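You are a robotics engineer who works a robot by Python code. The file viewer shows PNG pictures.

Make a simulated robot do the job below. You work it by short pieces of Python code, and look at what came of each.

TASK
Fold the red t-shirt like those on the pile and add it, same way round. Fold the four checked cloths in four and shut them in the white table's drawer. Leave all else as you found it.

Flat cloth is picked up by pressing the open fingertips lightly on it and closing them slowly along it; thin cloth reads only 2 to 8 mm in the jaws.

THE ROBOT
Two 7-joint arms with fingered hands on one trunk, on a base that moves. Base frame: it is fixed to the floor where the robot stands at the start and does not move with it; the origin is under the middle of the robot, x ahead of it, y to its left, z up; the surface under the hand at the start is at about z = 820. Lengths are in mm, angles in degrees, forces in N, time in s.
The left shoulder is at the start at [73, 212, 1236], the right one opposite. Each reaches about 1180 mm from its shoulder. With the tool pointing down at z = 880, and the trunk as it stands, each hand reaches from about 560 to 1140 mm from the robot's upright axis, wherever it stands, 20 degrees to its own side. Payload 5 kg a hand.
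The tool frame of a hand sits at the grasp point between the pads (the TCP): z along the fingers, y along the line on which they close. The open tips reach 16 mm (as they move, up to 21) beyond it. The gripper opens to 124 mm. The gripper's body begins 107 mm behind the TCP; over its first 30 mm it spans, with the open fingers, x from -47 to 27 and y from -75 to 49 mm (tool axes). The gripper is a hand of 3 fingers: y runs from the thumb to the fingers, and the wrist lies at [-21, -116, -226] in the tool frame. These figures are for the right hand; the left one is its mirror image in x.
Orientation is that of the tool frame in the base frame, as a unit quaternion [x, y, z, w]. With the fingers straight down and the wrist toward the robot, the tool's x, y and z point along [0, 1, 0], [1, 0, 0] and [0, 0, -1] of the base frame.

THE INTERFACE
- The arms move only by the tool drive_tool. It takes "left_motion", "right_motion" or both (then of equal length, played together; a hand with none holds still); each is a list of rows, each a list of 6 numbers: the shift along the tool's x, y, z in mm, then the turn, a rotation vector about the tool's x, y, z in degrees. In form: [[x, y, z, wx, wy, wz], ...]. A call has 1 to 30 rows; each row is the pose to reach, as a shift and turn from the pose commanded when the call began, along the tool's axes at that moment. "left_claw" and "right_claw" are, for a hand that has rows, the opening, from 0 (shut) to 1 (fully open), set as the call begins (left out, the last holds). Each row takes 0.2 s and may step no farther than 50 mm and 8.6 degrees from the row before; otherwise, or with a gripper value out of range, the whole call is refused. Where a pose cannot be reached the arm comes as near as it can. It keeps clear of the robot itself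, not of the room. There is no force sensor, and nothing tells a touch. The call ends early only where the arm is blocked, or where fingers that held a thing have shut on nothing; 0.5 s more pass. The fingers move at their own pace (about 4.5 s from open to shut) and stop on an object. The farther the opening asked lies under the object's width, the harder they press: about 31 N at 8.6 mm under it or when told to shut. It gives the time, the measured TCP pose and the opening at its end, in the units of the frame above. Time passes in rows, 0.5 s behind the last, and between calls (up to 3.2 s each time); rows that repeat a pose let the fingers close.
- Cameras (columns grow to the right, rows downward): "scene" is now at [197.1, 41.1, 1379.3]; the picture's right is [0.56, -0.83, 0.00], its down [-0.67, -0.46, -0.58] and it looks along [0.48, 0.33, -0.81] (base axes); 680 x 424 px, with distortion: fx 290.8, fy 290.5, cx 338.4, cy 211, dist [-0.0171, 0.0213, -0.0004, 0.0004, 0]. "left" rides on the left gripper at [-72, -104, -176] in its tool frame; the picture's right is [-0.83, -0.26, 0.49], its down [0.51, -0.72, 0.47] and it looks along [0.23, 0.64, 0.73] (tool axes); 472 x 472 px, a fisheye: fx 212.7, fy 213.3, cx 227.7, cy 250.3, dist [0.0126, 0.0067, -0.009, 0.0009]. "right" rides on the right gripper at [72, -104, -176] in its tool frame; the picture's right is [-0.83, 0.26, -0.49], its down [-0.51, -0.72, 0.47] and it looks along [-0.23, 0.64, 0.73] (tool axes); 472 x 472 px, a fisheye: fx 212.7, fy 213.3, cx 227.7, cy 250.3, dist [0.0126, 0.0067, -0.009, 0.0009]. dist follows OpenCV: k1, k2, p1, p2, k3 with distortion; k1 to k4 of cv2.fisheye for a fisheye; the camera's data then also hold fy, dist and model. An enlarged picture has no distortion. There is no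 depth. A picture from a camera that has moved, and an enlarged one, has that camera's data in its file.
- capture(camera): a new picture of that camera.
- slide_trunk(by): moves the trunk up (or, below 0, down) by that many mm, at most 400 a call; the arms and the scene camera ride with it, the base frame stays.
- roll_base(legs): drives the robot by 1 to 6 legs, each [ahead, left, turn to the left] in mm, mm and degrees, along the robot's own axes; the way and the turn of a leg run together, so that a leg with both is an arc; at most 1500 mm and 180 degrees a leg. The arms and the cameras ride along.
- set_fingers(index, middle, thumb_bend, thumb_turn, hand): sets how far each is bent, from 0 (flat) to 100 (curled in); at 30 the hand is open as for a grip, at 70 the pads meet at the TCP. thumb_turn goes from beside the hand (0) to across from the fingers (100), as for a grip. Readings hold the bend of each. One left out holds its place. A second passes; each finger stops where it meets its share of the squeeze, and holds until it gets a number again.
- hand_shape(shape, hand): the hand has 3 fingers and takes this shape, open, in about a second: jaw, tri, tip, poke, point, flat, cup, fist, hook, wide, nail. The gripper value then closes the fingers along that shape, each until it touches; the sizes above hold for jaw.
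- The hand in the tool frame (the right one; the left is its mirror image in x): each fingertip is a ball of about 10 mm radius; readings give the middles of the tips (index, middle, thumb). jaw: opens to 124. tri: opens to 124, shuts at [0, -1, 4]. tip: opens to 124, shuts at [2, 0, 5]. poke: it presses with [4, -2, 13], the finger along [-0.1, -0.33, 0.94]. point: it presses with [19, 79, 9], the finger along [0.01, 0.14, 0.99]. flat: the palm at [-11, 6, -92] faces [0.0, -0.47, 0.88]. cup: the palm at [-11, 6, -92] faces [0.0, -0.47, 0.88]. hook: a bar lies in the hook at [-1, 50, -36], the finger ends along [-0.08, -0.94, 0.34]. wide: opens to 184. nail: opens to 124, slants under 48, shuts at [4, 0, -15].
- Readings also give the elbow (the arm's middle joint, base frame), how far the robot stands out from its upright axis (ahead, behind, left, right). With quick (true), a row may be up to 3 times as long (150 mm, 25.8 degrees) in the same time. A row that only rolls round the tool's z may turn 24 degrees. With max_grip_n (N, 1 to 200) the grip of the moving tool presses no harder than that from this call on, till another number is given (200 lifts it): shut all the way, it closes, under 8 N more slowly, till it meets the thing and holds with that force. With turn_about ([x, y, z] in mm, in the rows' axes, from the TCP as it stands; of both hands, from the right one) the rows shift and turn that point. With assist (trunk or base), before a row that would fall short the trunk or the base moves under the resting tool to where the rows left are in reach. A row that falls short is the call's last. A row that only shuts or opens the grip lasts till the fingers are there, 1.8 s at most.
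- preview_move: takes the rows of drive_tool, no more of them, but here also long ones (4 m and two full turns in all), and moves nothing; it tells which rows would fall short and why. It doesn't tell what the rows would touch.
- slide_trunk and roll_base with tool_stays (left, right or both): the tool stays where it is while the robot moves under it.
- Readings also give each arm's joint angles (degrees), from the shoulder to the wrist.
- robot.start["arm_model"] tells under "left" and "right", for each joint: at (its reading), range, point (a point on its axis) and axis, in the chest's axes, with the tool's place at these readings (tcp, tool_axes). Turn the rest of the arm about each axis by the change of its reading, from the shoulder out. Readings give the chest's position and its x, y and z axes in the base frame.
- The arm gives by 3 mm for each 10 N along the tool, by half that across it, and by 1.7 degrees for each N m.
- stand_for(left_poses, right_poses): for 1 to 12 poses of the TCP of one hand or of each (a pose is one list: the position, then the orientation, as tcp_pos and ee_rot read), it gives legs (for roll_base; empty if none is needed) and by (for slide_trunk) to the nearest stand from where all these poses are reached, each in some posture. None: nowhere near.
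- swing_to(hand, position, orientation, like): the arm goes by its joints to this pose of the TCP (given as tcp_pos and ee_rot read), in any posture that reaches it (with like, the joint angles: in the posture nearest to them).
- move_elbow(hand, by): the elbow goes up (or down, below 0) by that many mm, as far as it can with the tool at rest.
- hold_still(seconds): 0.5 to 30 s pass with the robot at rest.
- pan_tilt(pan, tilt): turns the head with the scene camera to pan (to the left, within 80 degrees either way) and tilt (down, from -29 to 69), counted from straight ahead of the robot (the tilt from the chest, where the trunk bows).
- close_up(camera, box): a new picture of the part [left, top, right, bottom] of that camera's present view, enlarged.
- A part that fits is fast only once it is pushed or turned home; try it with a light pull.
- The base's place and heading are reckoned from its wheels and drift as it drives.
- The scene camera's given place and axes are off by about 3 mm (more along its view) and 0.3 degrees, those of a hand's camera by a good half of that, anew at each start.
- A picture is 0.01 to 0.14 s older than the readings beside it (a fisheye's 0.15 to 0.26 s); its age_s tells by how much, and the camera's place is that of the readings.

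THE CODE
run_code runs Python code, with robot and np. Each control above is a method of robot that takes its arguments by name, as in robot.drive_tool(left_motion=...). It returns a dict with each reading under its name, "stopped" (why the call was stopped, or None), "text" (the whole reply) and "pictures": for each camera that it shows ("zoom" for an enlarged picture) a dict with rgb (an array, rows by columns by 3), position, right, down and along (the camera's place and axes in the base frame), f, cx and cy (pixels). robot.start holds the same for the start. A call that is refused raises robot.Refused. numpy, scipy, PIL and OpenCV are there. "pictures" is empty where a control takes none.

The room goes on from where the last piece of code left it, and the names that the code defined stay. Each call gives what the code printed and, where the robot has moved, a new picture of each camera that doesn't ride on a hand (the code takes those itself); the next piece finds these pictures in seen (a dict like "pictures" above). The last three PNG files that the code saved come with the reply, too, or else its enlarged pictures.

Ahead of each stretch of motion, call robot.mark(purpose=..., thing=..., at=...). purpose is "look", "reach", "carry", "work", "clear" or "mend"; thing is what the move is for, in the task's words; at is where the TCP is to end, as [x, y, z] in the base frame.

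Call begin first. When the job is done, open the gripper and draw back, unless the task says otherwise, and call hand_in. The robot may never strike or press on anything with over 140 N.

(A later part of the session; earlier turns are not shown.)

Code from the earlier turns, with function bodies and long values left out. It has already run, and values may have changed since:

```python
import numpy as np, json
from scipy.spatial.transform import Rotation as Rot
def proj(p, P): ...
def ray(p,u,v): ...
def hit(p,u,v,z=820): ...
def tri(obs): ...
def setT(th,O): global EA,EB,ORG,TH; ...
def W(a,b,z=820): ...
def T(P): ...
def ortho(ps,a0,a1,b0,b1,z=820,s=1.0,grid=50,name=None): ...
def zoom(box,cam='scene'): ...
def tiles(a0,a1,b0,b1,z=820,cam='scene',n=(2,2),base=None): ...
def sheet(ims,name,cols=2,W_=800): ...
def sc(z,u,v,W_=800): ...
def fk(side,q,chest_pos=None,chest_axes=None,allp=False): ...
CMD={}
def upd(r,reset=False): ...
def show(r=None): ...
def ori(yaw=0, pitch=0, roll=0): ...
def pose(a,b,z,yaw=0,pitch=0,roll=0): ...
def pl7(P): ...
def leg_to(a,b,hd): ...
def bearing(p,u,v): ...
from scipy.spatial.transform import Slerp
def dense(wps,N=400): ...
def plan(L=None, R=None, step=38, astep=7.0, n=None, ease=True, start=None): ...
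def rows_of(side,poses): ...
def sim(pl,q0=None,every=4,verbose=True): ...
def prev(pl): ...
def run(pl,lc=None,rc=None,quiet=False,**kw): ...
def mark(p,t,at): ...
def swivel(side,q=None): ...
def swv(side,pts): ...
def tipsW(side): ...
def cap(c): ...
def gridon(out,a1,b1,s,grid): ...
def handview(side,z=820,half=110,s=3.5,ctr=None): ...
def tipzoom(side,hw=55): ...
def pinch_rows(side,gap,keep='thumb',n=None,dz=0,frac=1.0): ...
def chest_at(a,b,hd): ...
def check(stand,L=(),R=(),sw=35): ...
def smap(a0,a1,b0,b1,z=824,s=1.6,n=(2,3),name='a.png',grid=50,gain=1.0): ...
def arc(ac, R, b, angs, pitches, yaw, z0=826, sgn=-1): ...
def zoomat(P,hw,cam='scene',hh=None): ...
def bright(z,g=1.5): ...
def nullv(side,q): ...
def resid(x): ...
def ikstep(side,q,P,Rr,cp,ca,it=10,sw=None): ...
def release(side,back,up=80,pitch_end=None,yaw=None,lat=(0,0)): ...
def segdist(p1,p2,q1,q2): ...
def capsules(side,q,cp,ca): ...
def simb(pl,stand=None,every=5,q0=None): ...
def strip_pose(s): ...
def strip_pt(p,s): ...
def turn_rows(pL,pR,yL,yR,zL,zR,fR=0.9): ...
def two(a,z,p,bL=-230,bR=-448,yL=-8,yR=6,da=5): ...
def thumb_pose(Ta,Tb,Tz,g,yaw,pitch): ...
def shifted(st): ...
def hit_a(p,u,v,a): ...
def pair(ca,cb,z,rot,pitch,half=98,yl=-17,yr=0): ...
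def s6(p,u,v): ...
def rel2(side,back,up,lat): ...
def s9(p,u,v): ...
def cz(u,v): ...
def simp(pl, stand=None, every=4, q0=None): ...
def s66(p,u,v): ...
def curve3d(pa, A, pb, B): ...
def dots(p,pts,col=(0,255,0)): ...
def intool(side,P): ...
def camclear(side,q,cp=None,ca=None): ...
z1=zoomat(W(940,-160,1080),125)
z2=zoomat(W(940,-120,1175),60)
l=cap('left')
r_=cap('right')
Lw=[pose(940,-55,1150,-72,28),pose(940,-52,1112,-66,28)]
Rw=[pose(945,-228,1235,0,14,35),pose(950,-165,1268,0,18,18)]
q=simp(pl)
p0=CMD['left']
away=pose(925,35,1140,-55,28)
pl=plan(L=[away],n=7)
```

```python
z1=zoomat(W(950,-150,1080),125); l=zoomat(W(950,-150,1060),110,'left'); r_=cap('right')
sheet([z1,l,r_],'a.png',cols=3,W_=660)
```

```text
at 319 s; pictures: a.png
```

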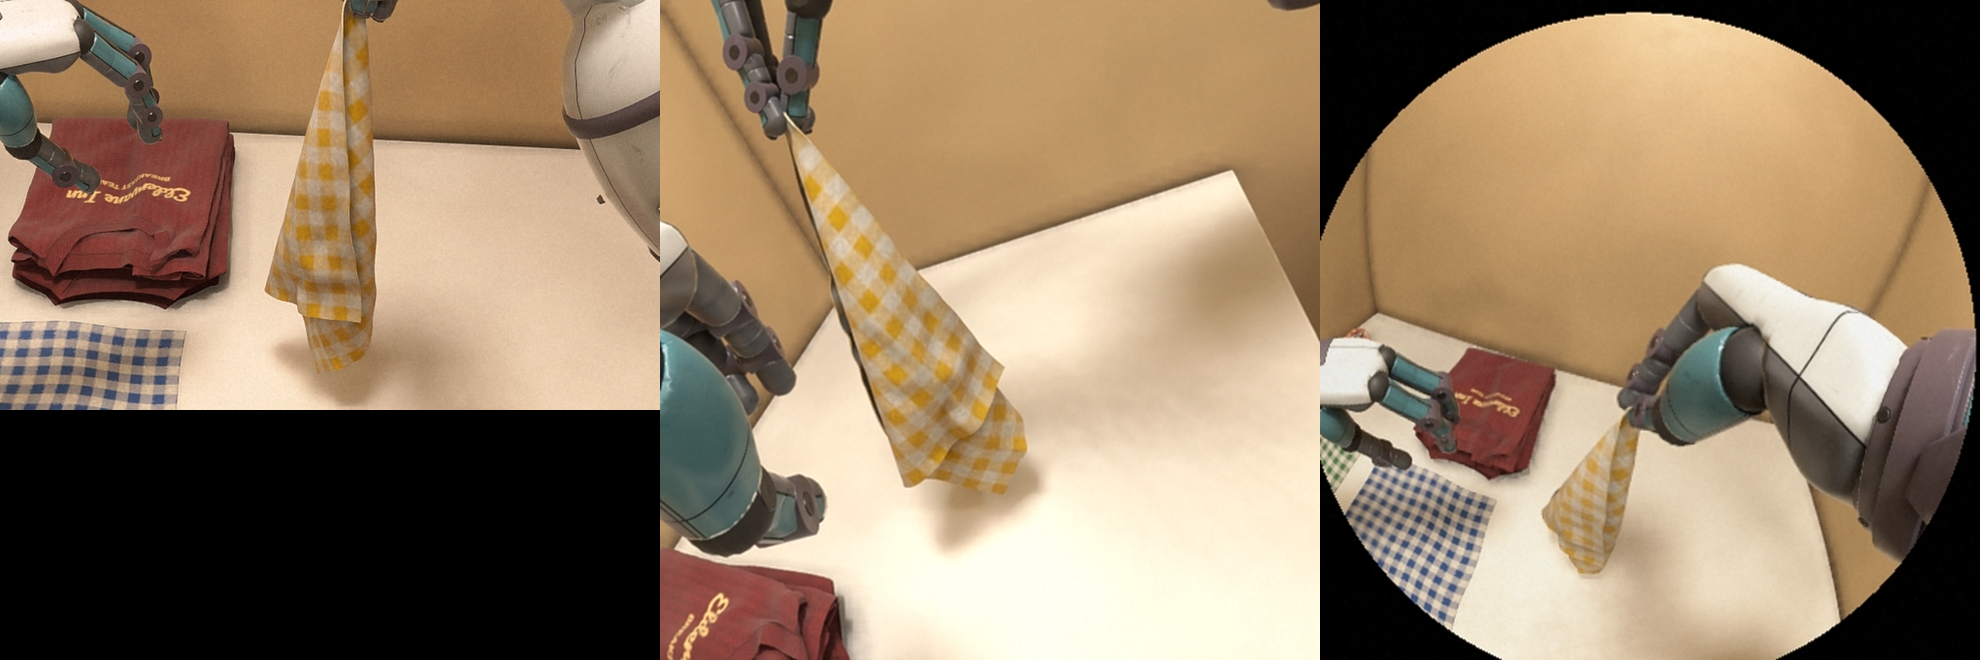

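```python
zs=zoomat(W(945,-140,985),50); zl=zoomat(W(945,-140,980),42,'left'); zr=zoomat(W(945,-140,1000),40,'right')
sheet([zs,zl,zr],'a.png',cols=3,W_=660)
```

```text
at 323 s; pictures: a.png
```

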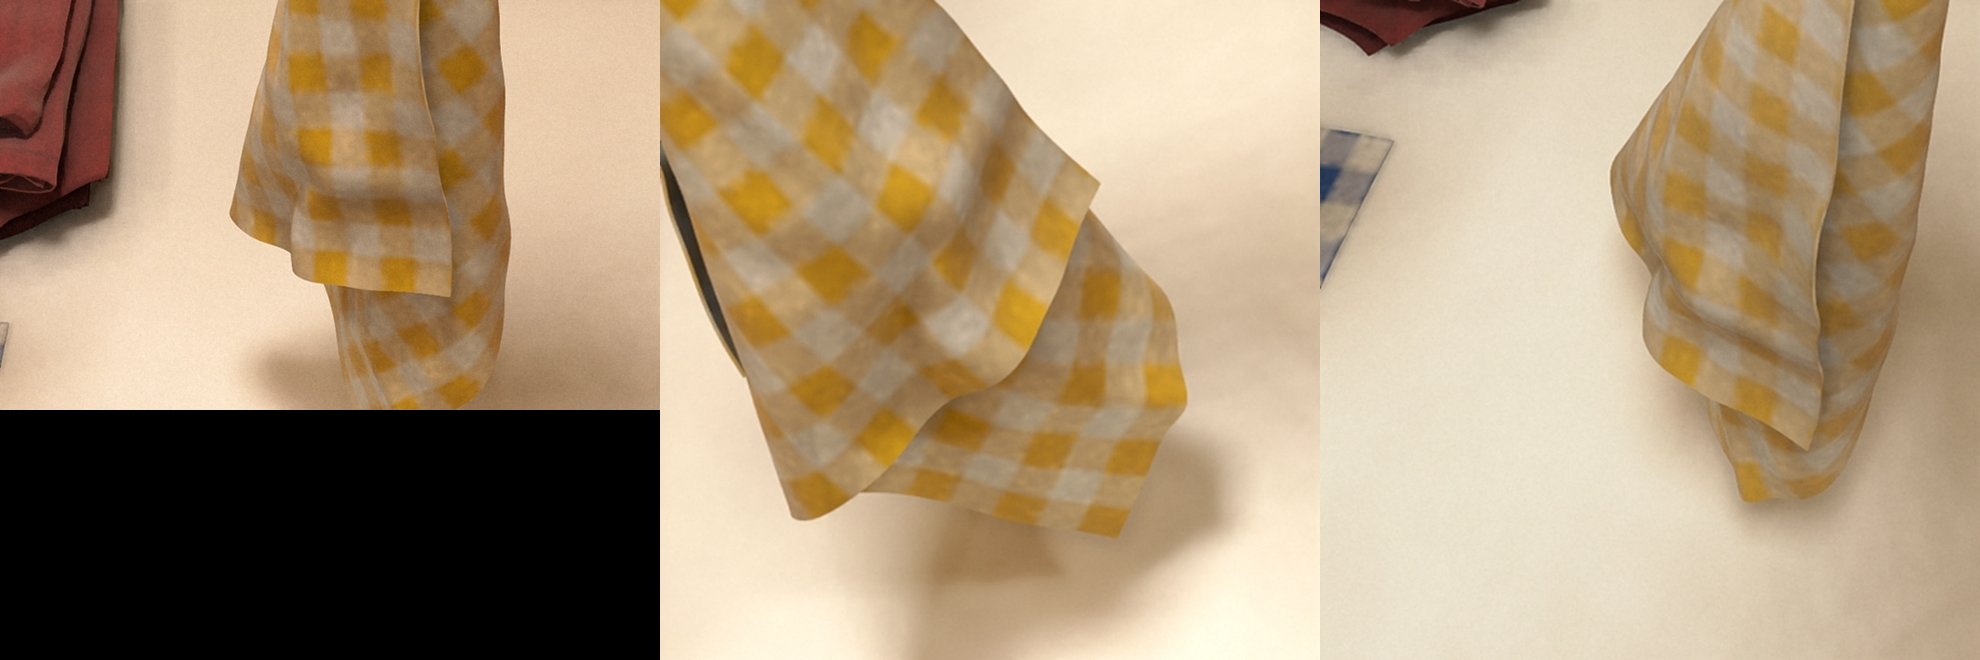

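```python
for nm,o in (('C1',[s66(zs,451,297),s66(zl,440,183),s66(zr,488,450)]),
             ('sq1',[s66(zs,398,274),s66(zl,392,228),s66(zr,440,402)]),
             ('sq2',[s66(zs,329,267),s66(zl,360,315),s66(zr,360,360)]),
             ('sq row2 a',[s66(zs,387,148),s66(zl,280,105),s66(zr,440,297)]),
             ('sq row2 b',[s66(zs,318,146),s66(zl,248,200),s66(zr,368,237)]),
             ('left fold',[s66(zs,232,215),s66(zl,135,517)]),
             ('C4',[s66(zl,457,537),s66(zr,425,500)]),
             ('right body',[s66(zs,490,385),s66(zl,526,405),s66(zr,515,480)])):
    X,e=tri(o); print(nm,T(X).round(),np.round(e,1))
```

```text
C1 [ 911. -192.  975.] [1.6 0.9 1.4]
sq1 [ 920. -171.  977.] [2.9 1.5 2.7]
sq2 [ 927. -142.  971.] [2.1 0.7 1.7]
sq row2 a [ 928. -161. 1036.] [2.1 1.1 1.1]
sq row2 b [ 940. -135. 1025.] [2.6 3.3 4.4]
left fold [1001.  -94.  933.] [4.2 4.2]
C4 [ 945. -185.  817.] [15.3 15.3]
right body [ 933. -212.  876.] [17.3 17.3  8. ]
at 323 s; pictures: none, as the robot has not moved
```

```python
def frame(zaz,zel,yaz,yel=0):
    v=lambda az,el: W(np.cos(np.radians(az))*np.cos(np.radians(el)),np.sin(np.radians(az))*np.cos(np.radians(el)),np.sin(np.radians(el)))
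    z=v(zaz,zel); y=v(yaz,yel); y=y-z*(y@z); y/=np.linalg.norm(y); return Rot.from_matrix(np.array([np.cross(y,z),y,z]).T)
print(W(0,0,0))
Lp=(W(835,-115,1000),frame(-12,-10,78))
for yw,pt,rl in ((-60,10,35),(-65,0,45),(-60,20,25),(-70,0,55)):
    Rp=pose(965,-165,1285,yw,pt,rl)
    pl=plan(L=[Lp],R=[Rp],astep=7.8)
    print((yw,pt,rl),len(pl['left'])); q=simp(pl); print({k:camclear(k,q[k]) for k in q}); simb(pl,every=0)
simb(pl,every=3)
```

```text
[0. 0. 0.]
(-60, 10, 35) 26
left plain: elbow end [ 154. -152.  944.] b range -152.0 452.0 z min 893.0 q [ -8. -23. -15. 116. -79. -35. 135.] e 0.3
right plain: elbow end [ 603. -277. 1070.] b range -547.0 -277.0 z min 1070.0 q [  54.  -10.  -27.  108.  -39. -115.   76.] e 3.1
{'left': (106, 0), 'right': (106, 0)}
arms apart -6 max ik err 17.0 b range -560 493
(-65, 0, 45) 26
left plain: elbow end [ 154. -152.  944.] b range -152.0 452.0 z min 893.0 q [ -8. -23. -15. 116. -79. -35. 135.] e 0.3
right plain: elbow end [ 630. -381. 1085.] b range -547.0 -381.0 z min 1085.0 q [  58.    3.  -35.  113.  -16. -115.  100.] e 16.1
{'left': (106, 0), 'right': (106, 0)}
arms apart 21 max ik err 0.0 b range -561 493
(-60, 20, 25) 26
left plain: elbow end [ 154. -152.  944.] b range -152.0 452.0 z min 893.0 q [ -8. -23. -15. 116. -79. -35. 135.] e 0.3
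right plain: elbow end [ 599. -237. 1080.] b range -547.0 -237.0 z min 1077.0 q [  55.  -15.  -28.  101.  -54. -115.   66.] e 0.7
{'left': (106, 0), 'right': (106, 0)}
arms apart -31 max ik err 22.0 b range -559 493
(-70, 0, 55) 26
left plain: elbow end [ 154. -152.  944.] b range -152.0 452.0 z min 893.0 q [ -8. -23. -15. 116. -79. -35. 135.] e 0.3
right plain: elbow end [ 621. -405. 1076.] b range -547.0 -405.0 z min 1076.0 q [  57.    6.  -39.  115.  -20. -114.  112.] e 0.0
{'left': (106, 0), 'right': (106, 0)}
arms apart 7 max ik err 0.0 b range -561 493
0  l tcp[ 923   32 1143] elb[ 447  400 1124] q[ 43  49 -25 107  88 -52 -26] e0 r tcp[ 950 -165 1268] elb[ 622 -491 1097] q[ 58  16 -31 117  18 -97  53] e0 d 152
3  l tcp[ 918   23 1134] elb[ 423  409 1120] q[ 39  51 -25 110  85 -43 -18] e0 r tcp[ 951 -165 1269] elb[ 618 -483 1089] q[ 57  15 -31 117  15 -97  56] e0 d 154
6  l tcp[ 909    8 1119] elb[ 393  423 1120] q[ 34  54 -28 114  74 -28   0] e0 r tcp[ 953 -165 1271] elb[ 613 -468 1077] q[ 56  13 -30 118   9 -98  61] e0 d 157
9  l tcp[ 896  -14 1098] elb[ 347  381 1047] q[ 22  46 -22 120  39 -24  35] e0 r tcp[ 955 -165 1274] elb[ 605 -445 1062] q[  54   11  -30  119    1 -100   68] e0 d 163
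12  l tcp[ 880  -40 1073] elb[279 254 943] q[  9  27 -14 124   6 -27  60] e0 r tcp[ 958 -165 1276] elb[ 597 -415 1049] q[  52    7  -30  119   -8 -101   76] e0 d 175
15  l tcp[ 864  -66 1048] elb[228 145 904] q[  3  13 -17 124 -31 -31  94] e0 r tcp[ 960 -165 1279] elb[ 591 -385 1040] q[  51    3  -30  118  -17 -103   84] e0 d 134
18  l tcp[ 851  -88 1027] elb[259 175 911] q[  7  18 -33 122 -57 -53 132] e0 r tcp[ 962 -165 1282] elb[ 588 -362 1037] q[  50    1  -31  117  -24 -105   91] e0 d 77
21  l tcp[ 842 -103 1012] elb[283 159 909] q[ 11  17 -40 119 -62 -67 144] e0 r tcp[ 964 -165 1284] elb[ 587 -346 1037] q[  50   -1  -31  116  -28 -107   96] e0 d 40
24  l tcp[ 837 -112 1003] elb[295 138 905] q[ 12  14 -43 117 -63 -75 150] e0 r tcp[ 965 -165 1285] elb[ 587 -337 1038] q[  51   -2  -31  115  -30 -108  100] e0 d 17
25  l tcp[ 835 -115 1000] elb[298 132 904] q[ 13  13 -44 116 -64 -77 152] e0 r tcp[ 965 -165 1285] elb[ 587 -334 1038] q[  51   -3  -31  115  -31 -108  101] e0 d 7
arms apart 7 max ik err 0.0 b range -561 493
at 323 s; pictures: none, as the robot has not moved
```

```python
for nm,o in (('body1',[s66(zs,465,72),s66(zr,552,95)]),('body2',[s66(zs,452,165),s66(zr,550,238)]),('body3',[s66(zs,465,72),s66(zr,550,238)]),('body4',[s66(zs,485,222),s66(zr,575,170)]),('body5',[s66(zs,452,165),s66(zr,505,265)]),('body6',[s66(zs,485,222),s66(zr,555,305)])):
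    X,e=tri(o); print(nm,T(X).round(),np.round(e,1))
for az in (35,45):
    Rg=frame(az,-3,az-90); G=W(916,-178,990); Lp=(G-Rg.apply([0,-4,75]),Rg)
    mid=(W(830,-60,1060),Slerp([0,1],Rot.concatenate([CMD['left'][1],Rg]))(0.55))
    pl=plan(L=[mid,Lp],astep=7.8); full={'left':pl['left']+plan(L=[(G,Rg)],start={'left':Lp})['left']}
    print(az,len(pl['left']),T(Lp[0]).round()); q=simp(full); print({k:camclear(k,q[k]) for k in q}); simb(full,every=5)
```

```text
body1 [1017. -191. 1002.] [0.4 0.4]
body2 [ 967. -193.  996.] [6.6 6.6]
body3 [ 941. -189. 1061.] [1.8 1.8]
body4 [1034. -214.  905.] [6.1 6.1]
body5 [ 953. -185. 1006.] [1.2 1.2]
body6 [ 954. -206.  977.] [2.9 2.9]
35 19 [ 857. -224.  994.]
left plain: elbow end [ 503.  200. 1002.] b range 167.0 458.0 z min 980.0 q [ 43.  23. -71. 107. -46. -70.  -6.] e 0.0
{'left': (106, 3)}
0  l tcp[ 918   33 1142] elb[ 446  402 1126] q[ 43  50 -25 108  86 -54 -27] e0 d 150
5  l tcp[ 863    2 1106] elb[ 406  417 1119] q[ 36  53 -29 125  54 -50 -13] e0 d 145
10  l tcp[ 830  -85 1046] elb[394 294 992] q[ 27  34 -43 133  -7 -64 -15] e0 d 163
15  l tcp[ 845 -189 1005] elb[382 152 927] q[ 24  16 -54 118 -46 -63 -21] e0 d 168
20  l tcp[ 916 -178  990] elb[403 133 930] q[ 26  14 -51 107 -52 -55 -20] e0 d 182
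arms apart 145 max ik err 0.0 b range -618 489
45 20 [ 866. -234.  994.]
left plain: elbow end [ 543.  168. 1021.] b range 123.0 457.0 z min 1003.0 q [ 48.  19. -77. 102. -44. -84.  -2.] e 0.0
{'left': (106, 11)}
0  l tcp[ 918   33 1142] elb[ 446  401 1126] q[ 43  50 -25 108  86 -54 -26] e0 d 150
5  l tcp[ 866    6 1108] elb[ 412  412 1116] q[ 37  52 -28 125  54 -52 -11] e0 d 143
10  l tcp[ 830  -75 1052] elb[408 279 989] q[ 29  32 -42 133  -6 -72 -13] e0 d 155
15  l tcp[ 847 -183 1009] elb[397 120 925] q[ 25  12 -54 116 -48 -72 -20] e0 d 136
20  l tcp[ 891 -206  992] elb[410  75 925] q[ 27   7 -54 103 -60 -68 -18] e0 d 132
21  l tcp[ 916 -178  990] elb[416  92 928] q[ 27   9 -52 102 -58 -65 -18] e0 d 152
arms apart 114 max ik err 0.0 b range -618 486
at 323 s; pictures: none, as the robot has not moved
```

```python
az=38; Rg=frame(az,-3,az-90); G=W(914,-177,990); Lp=(G-Rg.apply([0,-2,62]),Rg)
mid=(W(832,-60,1055),Slerp([0,1],Rot.concatenate([CMD['left'][1],Rg]))(0.55))
pl=plan(L=[mid,Lp],astep=7.9)
mark('mend','yellow checked cloth',G)
r=run(pl,lc=0.34)
zs=zoomat(W(905,-185,990),48); zl=zoomat(W(905,-190,985),50,'left'); zr=zoomat(W(905,-185,990),38,'right')
sheet([dots(zs,tipsW('left')),dots(zl,tipsW('left')),dots(zr,tipsW('left'))],'a.png',cols=3,W_=660)
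```

```text
left tcp [ 866.4 -216.6  993.8] err [-0.   0.1  0.6] rot err [ 0.1 -0.2  0.2] gap 41.8 elb [497. 159. 984.] q [40.8, 17.7, -73.4, 108.4, -49.0, -78.4, -8.5]
    tips [[-7.6, 30.7, 4.7], [15.4, 30.7, 5.6], [-0.1, -32.3, 4.7]] bend [56.0, 56.0, 57.0, 100.0]
right tcp [ 950.6 -163.9 1267.4] err [ 0.6  1.1 -0.6] rot err [-0.1  0.3 -0. ] gap 0.0 elb [ 632. -548. 1143.] q [64.2, 23.9, -39.6, 116.6, 24.6, -92.5, 61.6]
    tips [[8.5, 6.0, 5.3], [-18.1, 0.3, 3.7], [-2.1, -1.6, 1.5]] bend [70.0, 72.0, 70.0, 100.0]
t 327.1 base [ 233. -165.] 0.3 out [760.0, 260.0, 400.0, 480.0] chest [ 224. -167. 1376.] trunk [-556.0, 7.0] head [4.9, 55.9]
at 327 s; pictures: scene, a.png
```

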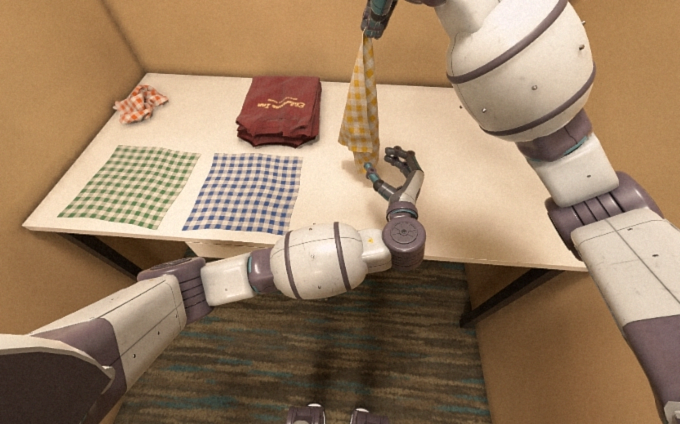

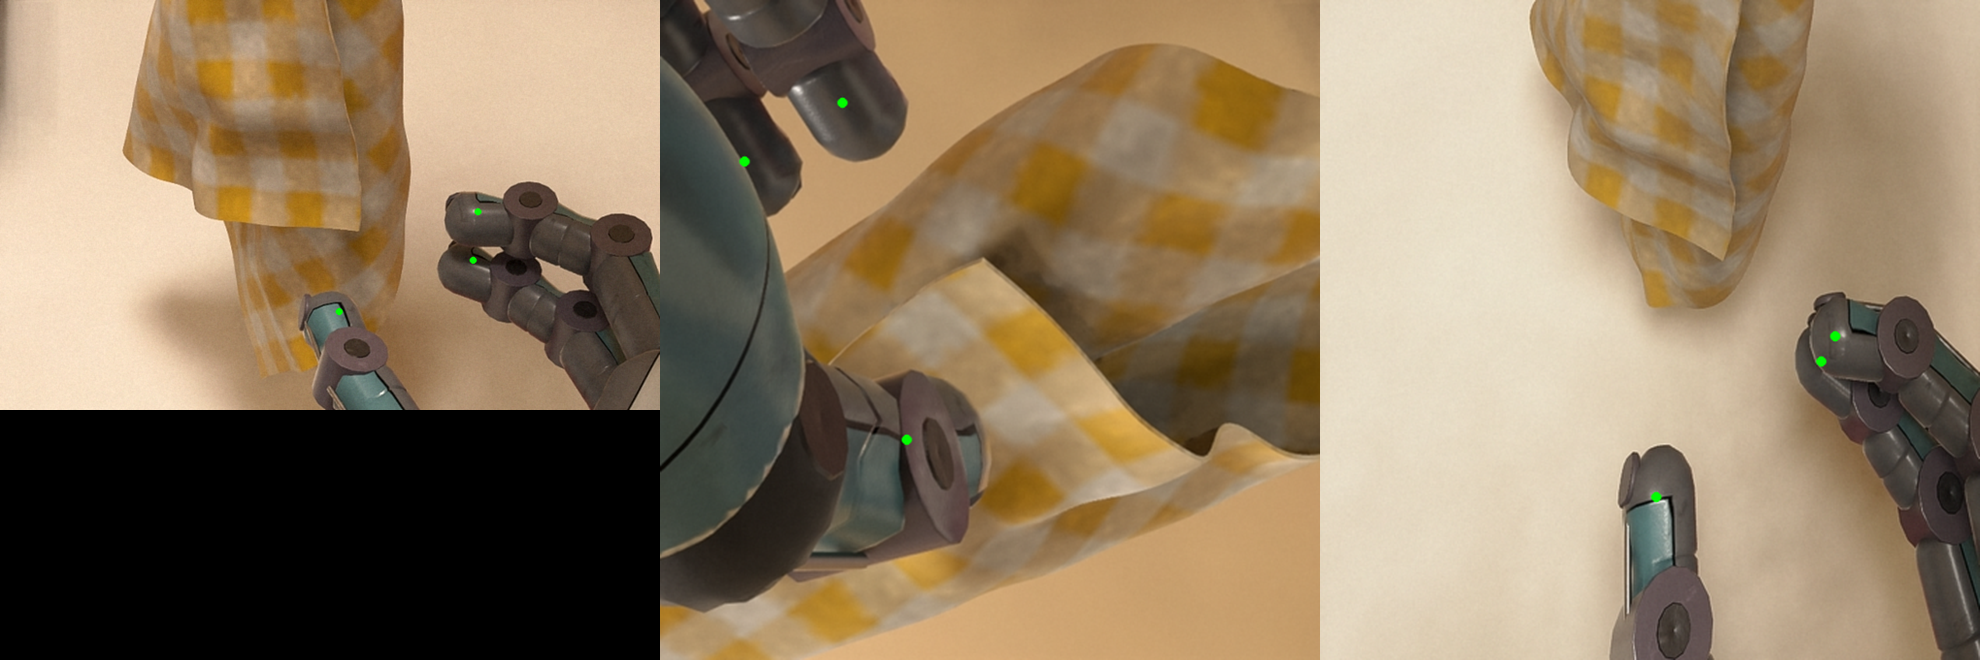

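```python
for nm,o in (('C1',[s66(zs,360+9,230-4),s66(zl,323,260),s66(zr,403-2,259+5)]),('C1 raw',[s66(zs,360,230),s66(zl,323,260),s66(zr,403,259)]),('sq1',[s66(zs,306+9,207-4),s66(zl,345,330),s66(zr,355,208)]),('sq2',[s66(zs,236+9,203-4),s66(zl,462,440),s66(zr,277,175)]),('body6',[s66(zs,385+9,150-4),s66(zl,385,190)])):
    X,e=tri(o); print(nm,T(X).round(),np.round(e,1),'tool',intool('left',X).round())
```

```text
C1 [ 909. -198.  981.] [1.2 1.7 0.9] tool [-10.  11.  45.]
C1 raw [ 909. -197.  980.] [2.3 1.2 2.7] tool [-11.  11.  46.]
sq1 [ 919. -178.  984.] [2.9 1.9 2.2] tool [-6.  2. 66.]
sq2 [ 926. -148.  976.] [3.3 1.8 2.4] tool [-13. -17.  90.]
body6 [ 961. -201.  971.] [7.4 7.4] tool [-17.  47.  85.]
at 327 s; pictures: none, as the robot has not moved
```

```python
P,Rr=CMD['left']; g=(P+Rr.apply([6,2,65]),Rr); print(T(g[0]).round())
r=run(plan(L=[g],n=5),quiet=True)
t1=tipzoom('left',50); s1=zoomat(g[0],45)
r=run({'left':[g]*2},lc=0)
t2=tipzoom('left',50); s2=zoomat(g[0],45)
sheet([t1,t2,s1,s2],'a.png',cols=2,W_=700)
```

```text
[ 919. -178.  996.]
left tcp [ 919.4 -177.5  996. ] err [0.3 0.7 0.2] rot err [-0.  -0.2  0.1] gap 0.0 elb [ 511.  187. 1003.] q [43.4, 21.0, -70.7, 105.9, -45.2, -73.1, -6.4]
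    tips [[-10.0, 7.7, 5.7], [15.7, 2.3, 2.8], [-0.2, -7.6, 4.7]] bend [67.0, 72.0, 70.0, 100.0]
right tcp [ 950.6 -164.2 1266.6] err [ 0.6  0.8 -1.4] rot err [-0.1  0.1  0. ] gap 0.0 elb [ 631. -548. 1143.] q [64.1, 24.0, -39.6, 116.6, 24.6, -92.5, 61.6]
    tips [[8.5, 6.0, 5.3], [-18.1, 0.3, 3.7], [-2.1, -1.6, 1.5]] bend [70.0, 72.0, 70.0, 100.0]
t 331.2 base [ 233. -165.] 0.3 out [760.0, 260.0, 430.0, 480.0] chest [ 224. -167. 1376.] trunk [-556.0, 7.0] head [4.9, 55.9]
at 331 s; pictures: scene, a.png
```

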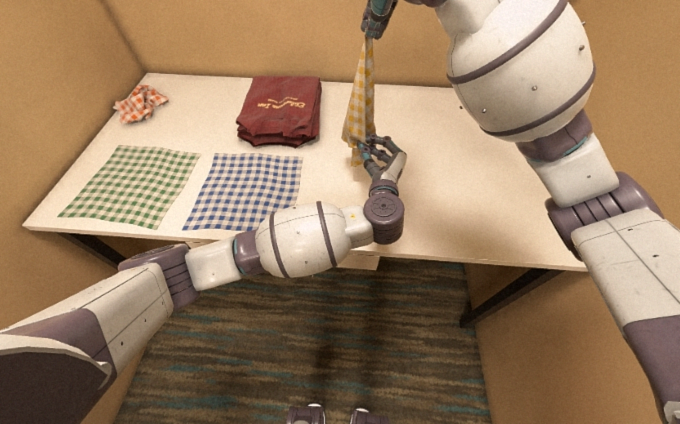

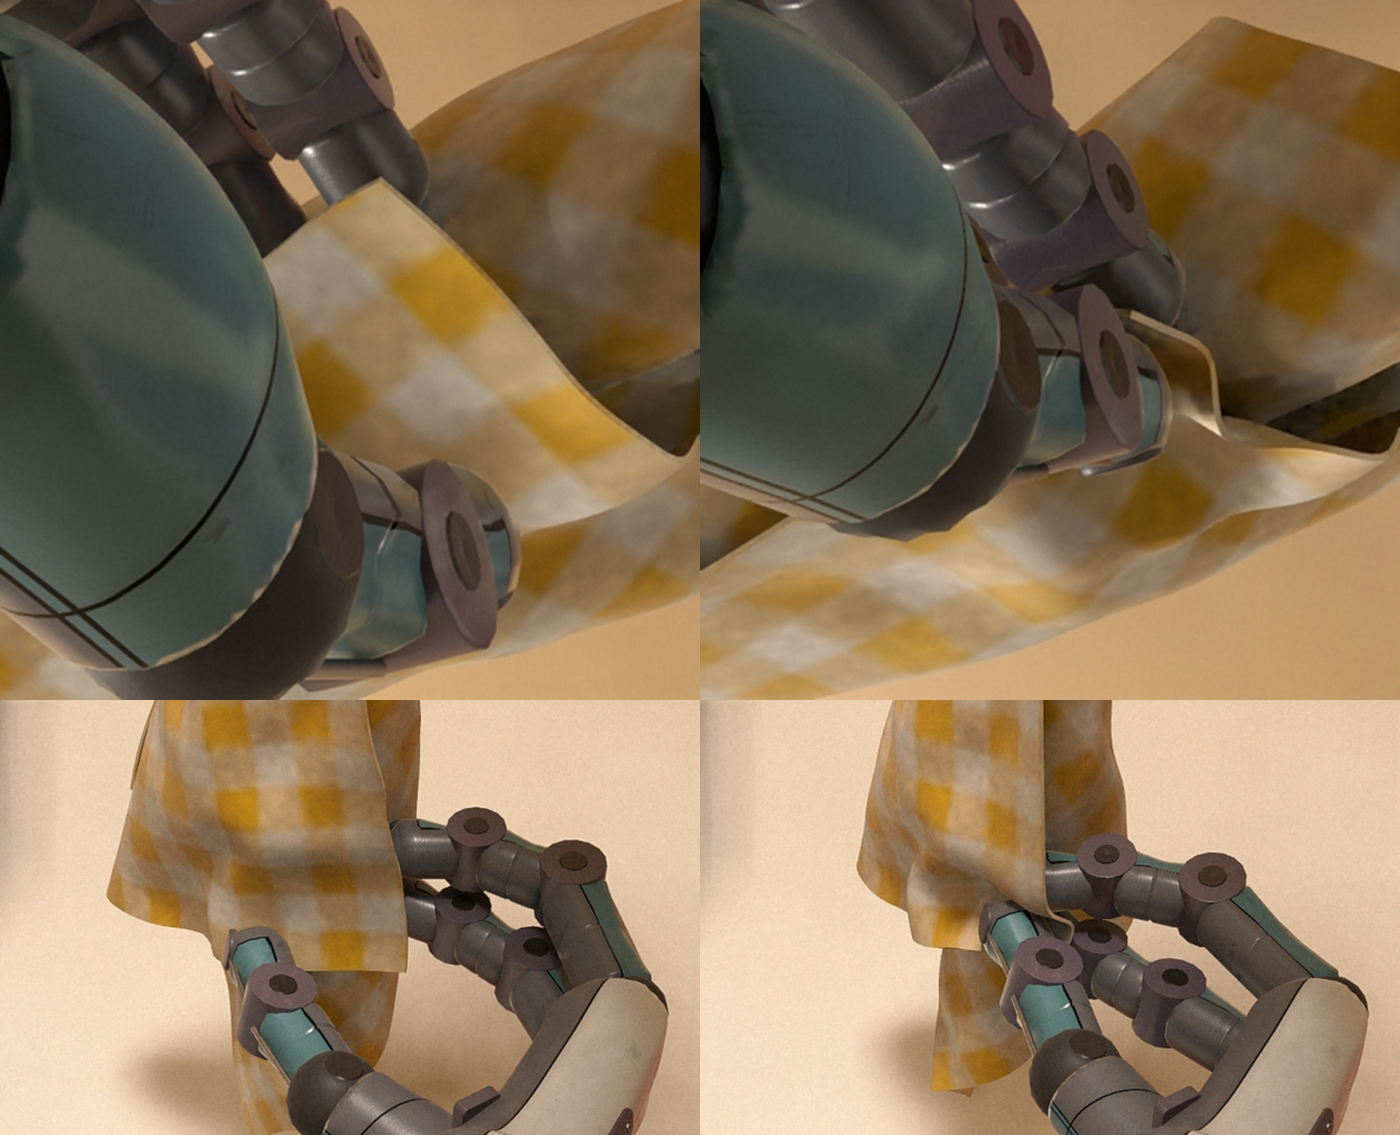

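```python
Rl0=CMD['left'][1]; Rl1=ori(-80,35,20); sl=Slerp([0,1],Rot.concatenate([Rl0,Rl1]))
Lw=[(W(880,-130,1012),sl(0.25)),(W(900,-60,1075),sl(0.6)),(W(985,-52,1145),Rl1)]
Rw=[pose(955,-180,1255,0,18,20),pose(965,-235,1225,0,14,24),pose(985,-312,1145,0,8,25)]
pl=plan(L=Lw,R=Rw,step=30)
print([round(np.linalg.norm(a[0]-b[0])) for a,b in zip(pl['left'],pl['right'])])
q=simp(pl); print({k:camclear(k,q[k]) for k in q}); simb(pl,every=5); prev(pl)
```

```text
[273, 272, 271, 269, 266, 262, 257, 250, 245, 242, 240, 237, 235, 236, 238, 242, 246, 251, 255, 260]
left plain: elbow end [ 547.  394. 1251.] b range 198.0 442.0 z min 1004.0 q [ 75.  50. -68.  90. 136. -42. -87.] e 0.0
right plain: elbow end [ 534. -650. 1101.] b range -650.0 -549.0 z min 1101.0 q [ 50.  37. -28. 108.  43. -75.  50.] e 0.0
{'left': (101, 34), 'right': (106, 0)}
0  l tcp[ 914 -174  996] elb[408 131 931] q[ 27  13 -51 108 -50 -58 -21] e0 r tcp[ 950 -166 1267] elb[ 622 -495 1098] q[ 59  17 -31 117  19 -96  52] e0 d 125
5  l tcp[ 881 -136 1009] elb[403 227 959] q[ 27  25 -48 121 -24 -56 -23] e0 r tcp[ 954 -177 1257] elb[ 612 -510 1092] q[ 57  19 -30 117  20 -94  53] e0 d 166
10  l tcp[ 898  -61 1071] elb[ 436  383 1094] q[ 39  47 -41 122  39 -41 -33] e0 r tcp[ 964 -231 1228] elb[ 583 -569 1089] q[ 54  26 -27 115  30 -87  54] e0 d 143
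15  l tcp[ 952  -53 1125] elb[ 496  351 1106] q[ 48  42 -32 102  94 -52 -66] e0 r tcp[ 978 -288 1174] elb[ 548 -615 1085] q[ 50  32 -25 111  38 -80  50] e0 d 166
19  l tcp[ 985  -52 1145] elb[ 538  315 1110] q[ 53  36 -30  90 105 -62 -72] e0 r tcp[ 985 -312 1145] elb[ 533 -631 1083] q[ 48  34 -25 108  41 -77  47] e0 d 184
arms apart 125 max ik err 0.0 b range -701 461
preview: every row is in reach
at 332 s; pictures: scene
```

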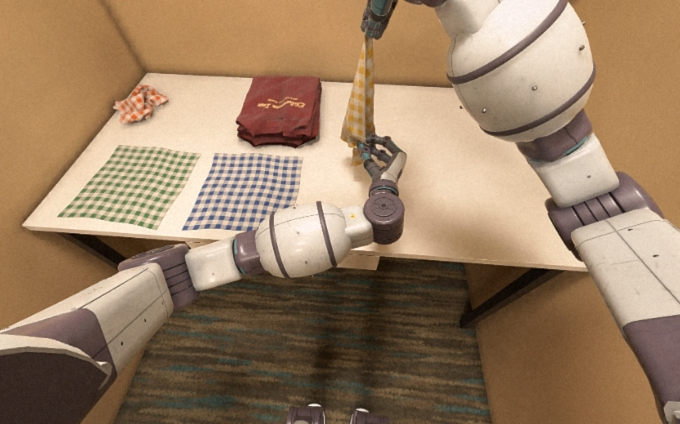

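```python
Rl1=ori(-78,35,6); sl=Slerp([0,1],Rot.concatenate([Rl0,Rl1]))
Lw=[(W(880,-130,1012),sl(0.25)),(W(900,-60,1075),sl(0.6)),(W(975,-56,1150),Rl1)]
Rw=[pose(955,-180,1255,0,18,20),pose(965,-235,1225,0,14,24),pose(975,-316,1150,0,8,25)]
pl=plan(L=Lw,R=Rw,step=30)
q=simp(pl); print({k:camclear(k,q[k]) for k in q})
mark('work','yellow checked cloth',Rw[-1])
r=run(pl)
```

```text
left plain: elbow end [ 551.  378. 1222.] b range 197.0 433.0 z min 1004.0 q [ 70.  47. -59.  88. 129. -49. -69.] e 0.0
right plain: elbow end [ 528. -656. 1102.] b range -656.0 -549.0 z min 1102.0 q [ 50.  38. -28. 110.  44. -75.  50.] e 0.0
{'left': (95, 47), 'right': (106, 0)}
left tcp [ 974.7  -59.2 1150.7] err [-0.3 -3.2  0.7] rot err [-0.4 -0.6  0.4] gap 0.0 elb [ 554.  373. 1215.] q [69.0, 46.3, -57.4, 87.2, 128.1, -50.8, -68.5]
    tips [[-10.0, 7.7, 5.7], [14.9, 6.0, 5.6], [-0.2, -7.6, 4.7]] bend [67.0, 70.0, 70.0, 100.0]
right tcp [ 976.1 -312.9 1148.5] err [ 1.1  3.1 -1.5] rot err [-0.3  0.3  0. ] gap 0.0 elb [ 528. -655. 1100.] q [49.6, 37.6, -27.9, 110.2, 43.1, -74.9, 50.5]
    tips [[9.3, 5.2, 5.1], [-17.9, 0.4, 3.8], [-2.1, -1.6, 1.5]] bend [70.0, 72.0, 70.0, 100.0]
t 337.0 base [ 233. -165.] 0.3 out [790.0, 260.0, 630.0, 590.0] chest [ 224. -167. 1376.] trunk [-556.0, 7.0] head [4.9, 55.9]
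at 337 s; pictures: scene
```

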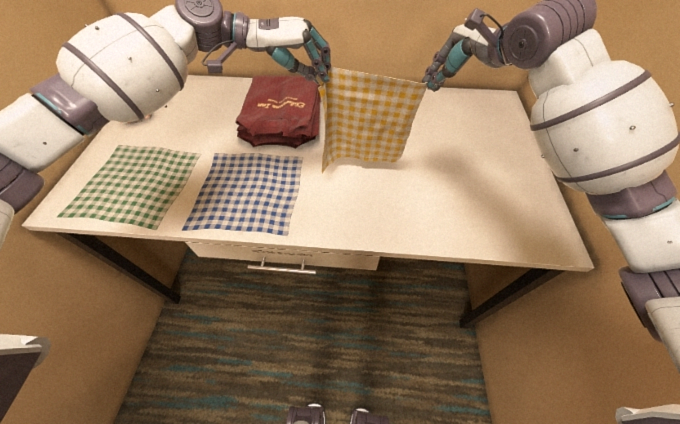

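```python
z1=zoomat(W(975,-185,1020),125); l=cap('left'); r_=cap('right'); z2=zoomat(W(975,-70,1135),45)
sheet([z1,z2,l,r_],'a.png',cols=2,W_=800)
```

```text
at 338 s; pictures: a.png
```

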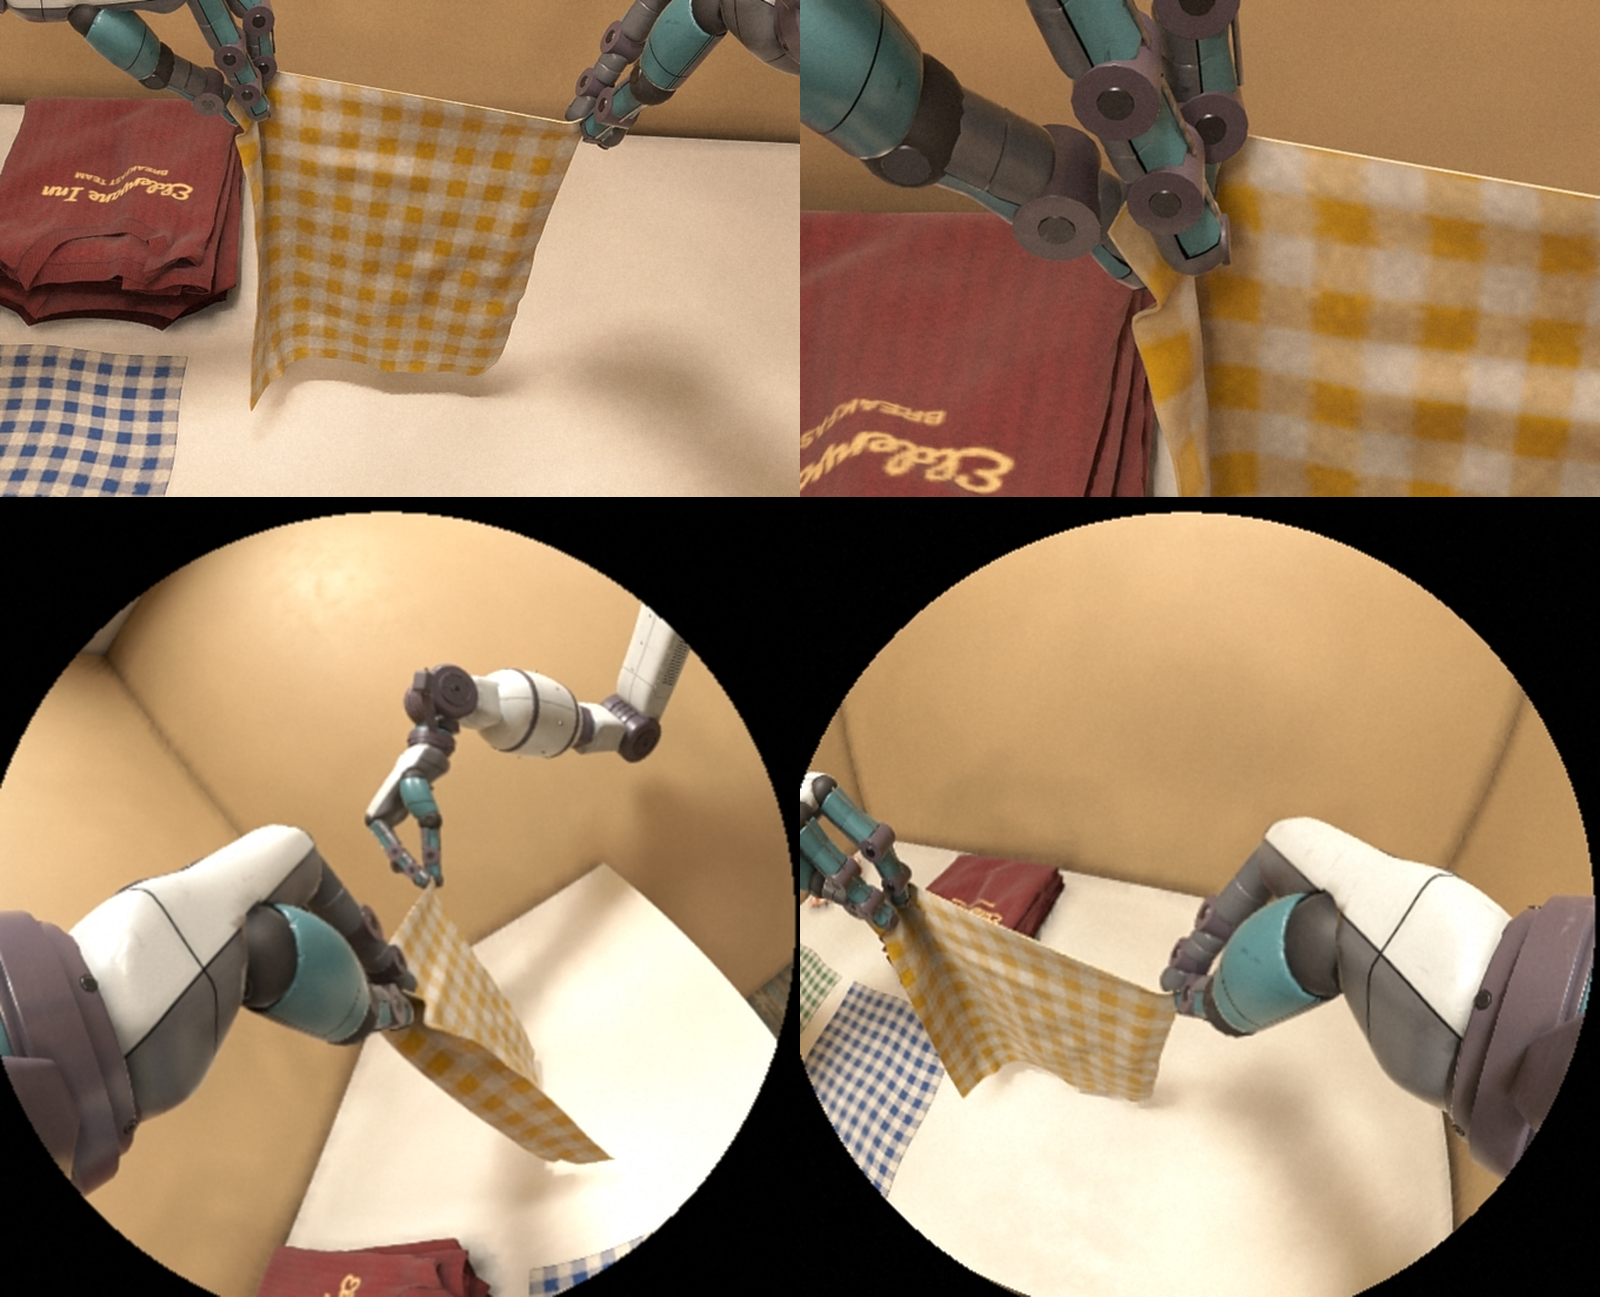

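```python
def hang(ca,cb,z,az,half=128,pl_=10,pr_=10,rl=25,rr=35,dl=-90,dr=90):
    e=np.array([np.cos(np.radians(az)),np.sin(np.radians(az))])*half
    return pose(ca-e[0],cb-e[1],z,az+dl,pl_,rl),pose(ca+e[0],cb+e[1],z,az+dr,pr_,rr)
for az,dl,cb in ((-20,-65,-300),(-10,-75,-300),(-30,-55,-300)):
    w1=hang(935,-235,1150,(az-90)/2,half=122,pl_=25,pr_=8,rl=15,rr=28,dl=-82-(az-90)/2); w2=hang(890,cb,1135,az,dl=dl,pl_=15,pr_=5,rl=25,rr=25)
    n_=np.array([np.cos(np.radians(az+90)),np.sin(np.radians(az+90))])
    w3=hang(890+165*n_[0],cb+165*n_[1],955,az,dl=dl,pl_=5,pr_=5,rl=22,rr=20); w4=hang(890+15*n_[0],cb+15*n_[1],850,az,dl=dl,pl_=-15,pr_=35,rl=15,rr=12)
    print('==',az); q0=None; st=None
    for ws in ([w1,w2],[w3],[w4]):
        pl=plan(L=[w[0] for w in ws],R=[w[1] for w in ws],start=st); q0=simp(pl,q0=q0); print({k:camclear(k,q0[k]) for k in q0}); st={k:v[-1] for k,v in pl.items()}
    pl=plan(L=[w[0] for w in (w1,w2,w3,w4)],R=[w[1] for w in (w1,w2,w3,w4)]); simb(pl,every=0)
```

```text
== -20
left plain: elbow end [ 604.  339. 1262.] b range 339.0 403.0 z min 1219.0 q [ 81.  41. -78. 127.  60. -44.  -8.] e 0.0
right plain: elbow end [ 647. -577. 1199.] b range -662.0 -577.0 z min 1104.0 q [ 71.  27. -34.  60.  93. -97. -36.] e 0.0
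{'left': (106, 0), 'right': (68, 82)}
left plain: elbow end [ 532.  403. 1240.] b range 343.0 403.0 z min 1240.0 q [ 74.  52. -87. 115.  67. -35. -29.] e 0.0
right plain: elbow end [ 676. -442. 1169.] b range -572.0 -442.0 z min 1167.0 q [ 70.  11. -40.  39.  84. -80. -50.] e 0.0
{'left': (106, 1), 'right': (71, 79)}
left plain: elbow end [ 628.  234. 1162.] b range 234.0 395.0 z min 1162.0 q [ 70.  27. -92. 107.  47. -61.  -2.] e 0.0
right plain: elbow end [ 545. -547. 1037.] b range -547.0 -455.0 z min 1037.0 q [ 46.  22. -20.  51. 103. -72. -78.] e 0.0
{'left': (106, 1), 'right': (73, 77)}
arms apart 165 max ik err 0.0 b range -731 425
== -10
left plain: elbow end [ 617.  320. 1256.] b range 320.0 404.0 z min 1218.0 q [ 80.  39. -78. 127.  57. -46.  -5.] e 0.0
right plain: elbow end [ 674. -538. 1223.] b range -660.0 -538.0 z min 1104.0 q [  76.   23.  -37.   51.   93. -103.  -45.] e 0.0
{'left': (106, 0), 'right': (51, 93)}
left plain: elbow end [ 526.  405. 1235.] b range 326.0 405.0 z min 1235.0 q [ 73.  52. -88. 120.  60. -36. -22.] e 0.0
right plain: elbow end [ 684. -414. 1179.] b range -534.0 -414.0 z min 1179.0 q [ 72.   8. -42.  36.  85. -86. -58.] e 0.0
{'left': (106, 0), 'right': (60, 88)}
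left plain: elbow end [ 633.  217. 1155.] b range 217.0 396.0 z min 1155.0 q [ 70.  25. -92. 106.  46. -62.  -1.] e 0.0
right plain: elbow end [ 597. -514. 1074.] b range -514.0 -427.0 z min 1074.0 q [ 54.  19. -24.  38. 103. -82. -86.] e 0.0
{'left': (106, 0), 'right': (62, 87)}
arms apart 134 max ik err 0.0 b range -727 430
== -30
left plain: elbow end [ 592.  354. 1267.] b range 354.0 401.0 z min 1219.0 q [ 81.  44. -78. 126.  63. -43. -11.] e 0.0
right plain: elbow end [ 617. -614. 1178.] b range -665.0 -614.0 z min 1104.0 q [ 66.  32. -31.  69.  92. -92. -26.] e 0.0
{'left': (106, 0), 'right': (83, 67)}
left plain: elbow end [ 542.  395. 1242.] b range 358.0 395.0 z min 1242.0 q [ 75.  51. -87. 110.  74. -35. -36.] e 0.0
right plain: elbow end [ 663. -473. 1154.] b range -608.0 -473.0 z min 1151.0 q [ 67.  15. -38.  44.  82. -75. -42.] e 0.0
{'left': (106, 5), 'right': (82, 67)}
left plain: elbow end [ 626.  248. 1170.] b range 248.0 388.0 z min 1170.0 q [ 71.  29. -92. 106.  49. -59.  -4.] e 0.0
right plain: elbow end [ 495. -571. 1011.] b range -571.0 -486.0 z min 1011.0 q [ 38.  25. -17.  62. 101. -62. -70.] e 0.0
{'left': (106, 2), 'right': (85, 64)}
arms apart 167 max ik err 0.0 b range -736 414
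at 338 s; pictures: none, as the robot has not moved
```

```python
az=-35; cb=-285; ca=895
n_=np.array([np.cos(np.radians(az+90)),np.sin(np.radians(az+90))])
def H(s,z,pl_,pr_,half=128): return hang(ca+s*n_[0],cb+s*n_[1],z,az,half=half,dl=-55,dr=77,pl_=pl_,pr_=pr_,rl=18,rr=14)
w1=hang(935,-235,1150,(az-90)/2,half=122,pl_=26,pr_=8,rl=12,rr=20,dl=-84-(az-90)/2,dr=84)
w2=H(-20,1135,15,8); w3=H(165,955,10,10); w4=H(15,850,-15,38)
q0=None; st=None
for ws in ([w1,w2],[w3],[w4]):
    pl=plan(L=[w[0] for w in ws],R=[w[1] for w in ws],start=st); q0=simp(pl,q0=q0); print({k:camclear(k,q0[k]) for k in q0},[T(p[0]).round() for p in ws[-1]]); st={k:v[-1] for k,v in pl.items()}
pl=plan(L=[w[0] for w in (w1,w2,w3,w4)],R=[w[1] for w in (w1,w2,w3,w4)]); simb(pl,every=8)
pl=plan(L=[w1[0],w2[0]],R=[w1[1],w2[1]],step=26); print([round(np.linalg.norm(a[0]-b[0])) for a,b in zip(pl['left'],pl['right'])])
```

```text
left plain: elbow end [ 593.  358. 1278.] b range 358.0 394.0 z min 1219.0 q [ 83.  44. -78. 122.  82. -42. -25.] e 0.0
right plain: elbow end [ 551. -675. 1151.] b range -675.0 -659.0 z min 1105.0 q [ 58.  41. -30.  91.  79. -75.  -8.] e 0.0
{'left': (106, 9), 'right': (103, 26)} [array([ 779., -228., 1135.]), array([ 988., -375., 1135.])]
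left plain: elbow end [ 538.  391. 1223.] b range 361.0 391.0 z min 1223.0 q [ 71.  50. -80. 101.  99. -39. -63.] e 0.0
right plain: elbow end [ 612. -526. 1100.] b range -670.0 -526.0 z min 1100.0 q [ 58.  21. -38.  65.  69. -59. -19.] e 0.0
{'left': (103, 26), 'right': (104, 22)} [array([885., -76., 955.]), array([1094., -223.,  955.])]
left plain: elbow end [ 619.  270. 1180.] b range 270.0 387.0 z min 1180.0 q [ 72.  32. -93. 107.  49. -56. -11.] e 0.0
right plain: elbow end [ 430. -585.  980.] b range -591.0 -535.0 z min 980.0 q [ 29.  27. -17.  76.  97. -39. -57.] e 0.0
{'left': (106, 7), 'right': (104, 24)} [array([ 799., -199.,  850.]), array([1008., -346.,  850.])]
0  l tcp[ 968  -60 1150] elb[ 546  312 1116] q[ 54  36 -30  89 105 -65 -58] e0 r tcp[ 977 -318 1150] elb[ 529 -640 1087] q[ 48  35 -24 109  43 -77  46] e0 d 182
8  l tcp[ 893 -115 1150] elb[ 533  328 1118] q[ 53  38 -35 104  97 -63 -50] e0 r tcp[ 991 -339 1150] elb[ 542 -661 1121] q[ 53  38 -27 101  60 -73  24] e0 d 169
16  l tcp[ 780 -225 1130] elb[ 561  294 1116] q[ 57  34 -47 121  74 -66 -31] e0 r tcp[ 990 -372 1130] elb[ 552 -666 1140] q[ 56  39 -28  91  77 -76  -8] e0 d 180
24  l tcp[883 -79 970] elb[ 492  336 1085] q[ 46  40 -42 102  83 -62 -61] e0 r tcp[1092 -226  970] elb[ 613 -531 1104] q[ 59  22 -38  67  69 -60 -17] e0 d 180
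32  l tcp[ 842 -138  881] elb[ 504  282 1048] q[ 45  33 -52 106  54 -68 -42] e0 r tcp[1051 -285  881] elb[ 511 -605 1042] q[ 43  31 -37  74  90 -34 -38] e0 d 165
38  l tcp[ 799 -199  850] elb[ 508  222 1016] q[ 43  25 -57 107  39 -75 -33] e0 r tcp[1008 -346  850] elb[ 440 -628 1011] q[ 32  34 -29  76 109 -32 -60] e0 d 152
arms apart 152 max ik err 0.0 b range -740 406
[258, 255, 253, 250, 247, 245, 244, 244, 244, 246, 248, 250, 252, 253, 255, 256]
at 338 s; pictures: none, as the robot has not moved
```

```python
mark('carry','yellow checked cloth',w2[1])
r=run(pl)
```

```text
left tcp [ 778.8 -227.8 1135. ] err [0.1 0.1 0. ] rot err [ 0.1 -0.2 -0.2] gap 0.0 elb [ 592.  357. 1274.] q [81.8, 44.2, -77.4, 121.4, 82.2, -42.8, -24.6]
    tips [[-10.0, 7.7, 5.7], [15.4, 3.4, 3.7], [-0.4, -7.6, 3.4]] bend [67.0, 71.0, 70.0, 100.0]
right tcp [ 988.6 -374.  1135. ] err [0.2 0.8 0. ] rot err [0.1 0.1 0.2] gap 0.0 elb [ 552. -674. 1150.] q [57.4, 40.7, -29.6, 90.7, 78.2, -75.2, -7.5]
    tips [[9.3, 5.2, 5.1], [-17.9, 0.4, 3.8], [-5.0, -0.4, 2.0]] bend [70.0, 72.0, 70.0, 100.0]
t 341.6 base [ 233. -165.] 0.3 out [820.0, 260.0, 600.0, 610.0] chest [ 224. -168. 1376.] trunk [-556.0, 7.0] head [4.9, 55.9]
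at 342 s; pictures: scene
```

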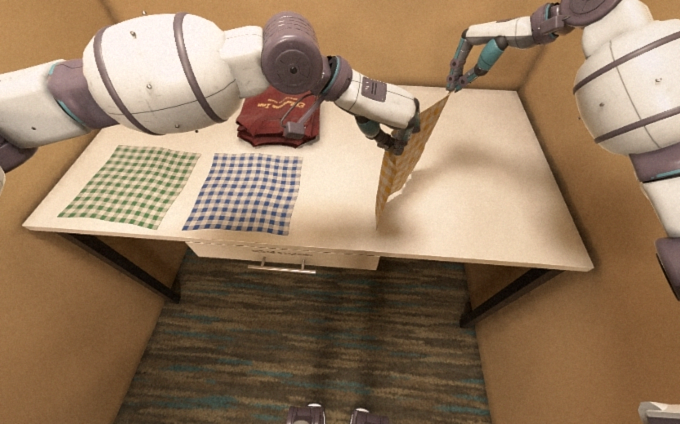

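```python
z1=zoomat(W(885,-300,990),125); l=cap('left'); r_=cap('right')
sheet([z1,l,r_],'a.png',cols=3,W_=660)
```

```text
at 343 s; pictures: a.png
```

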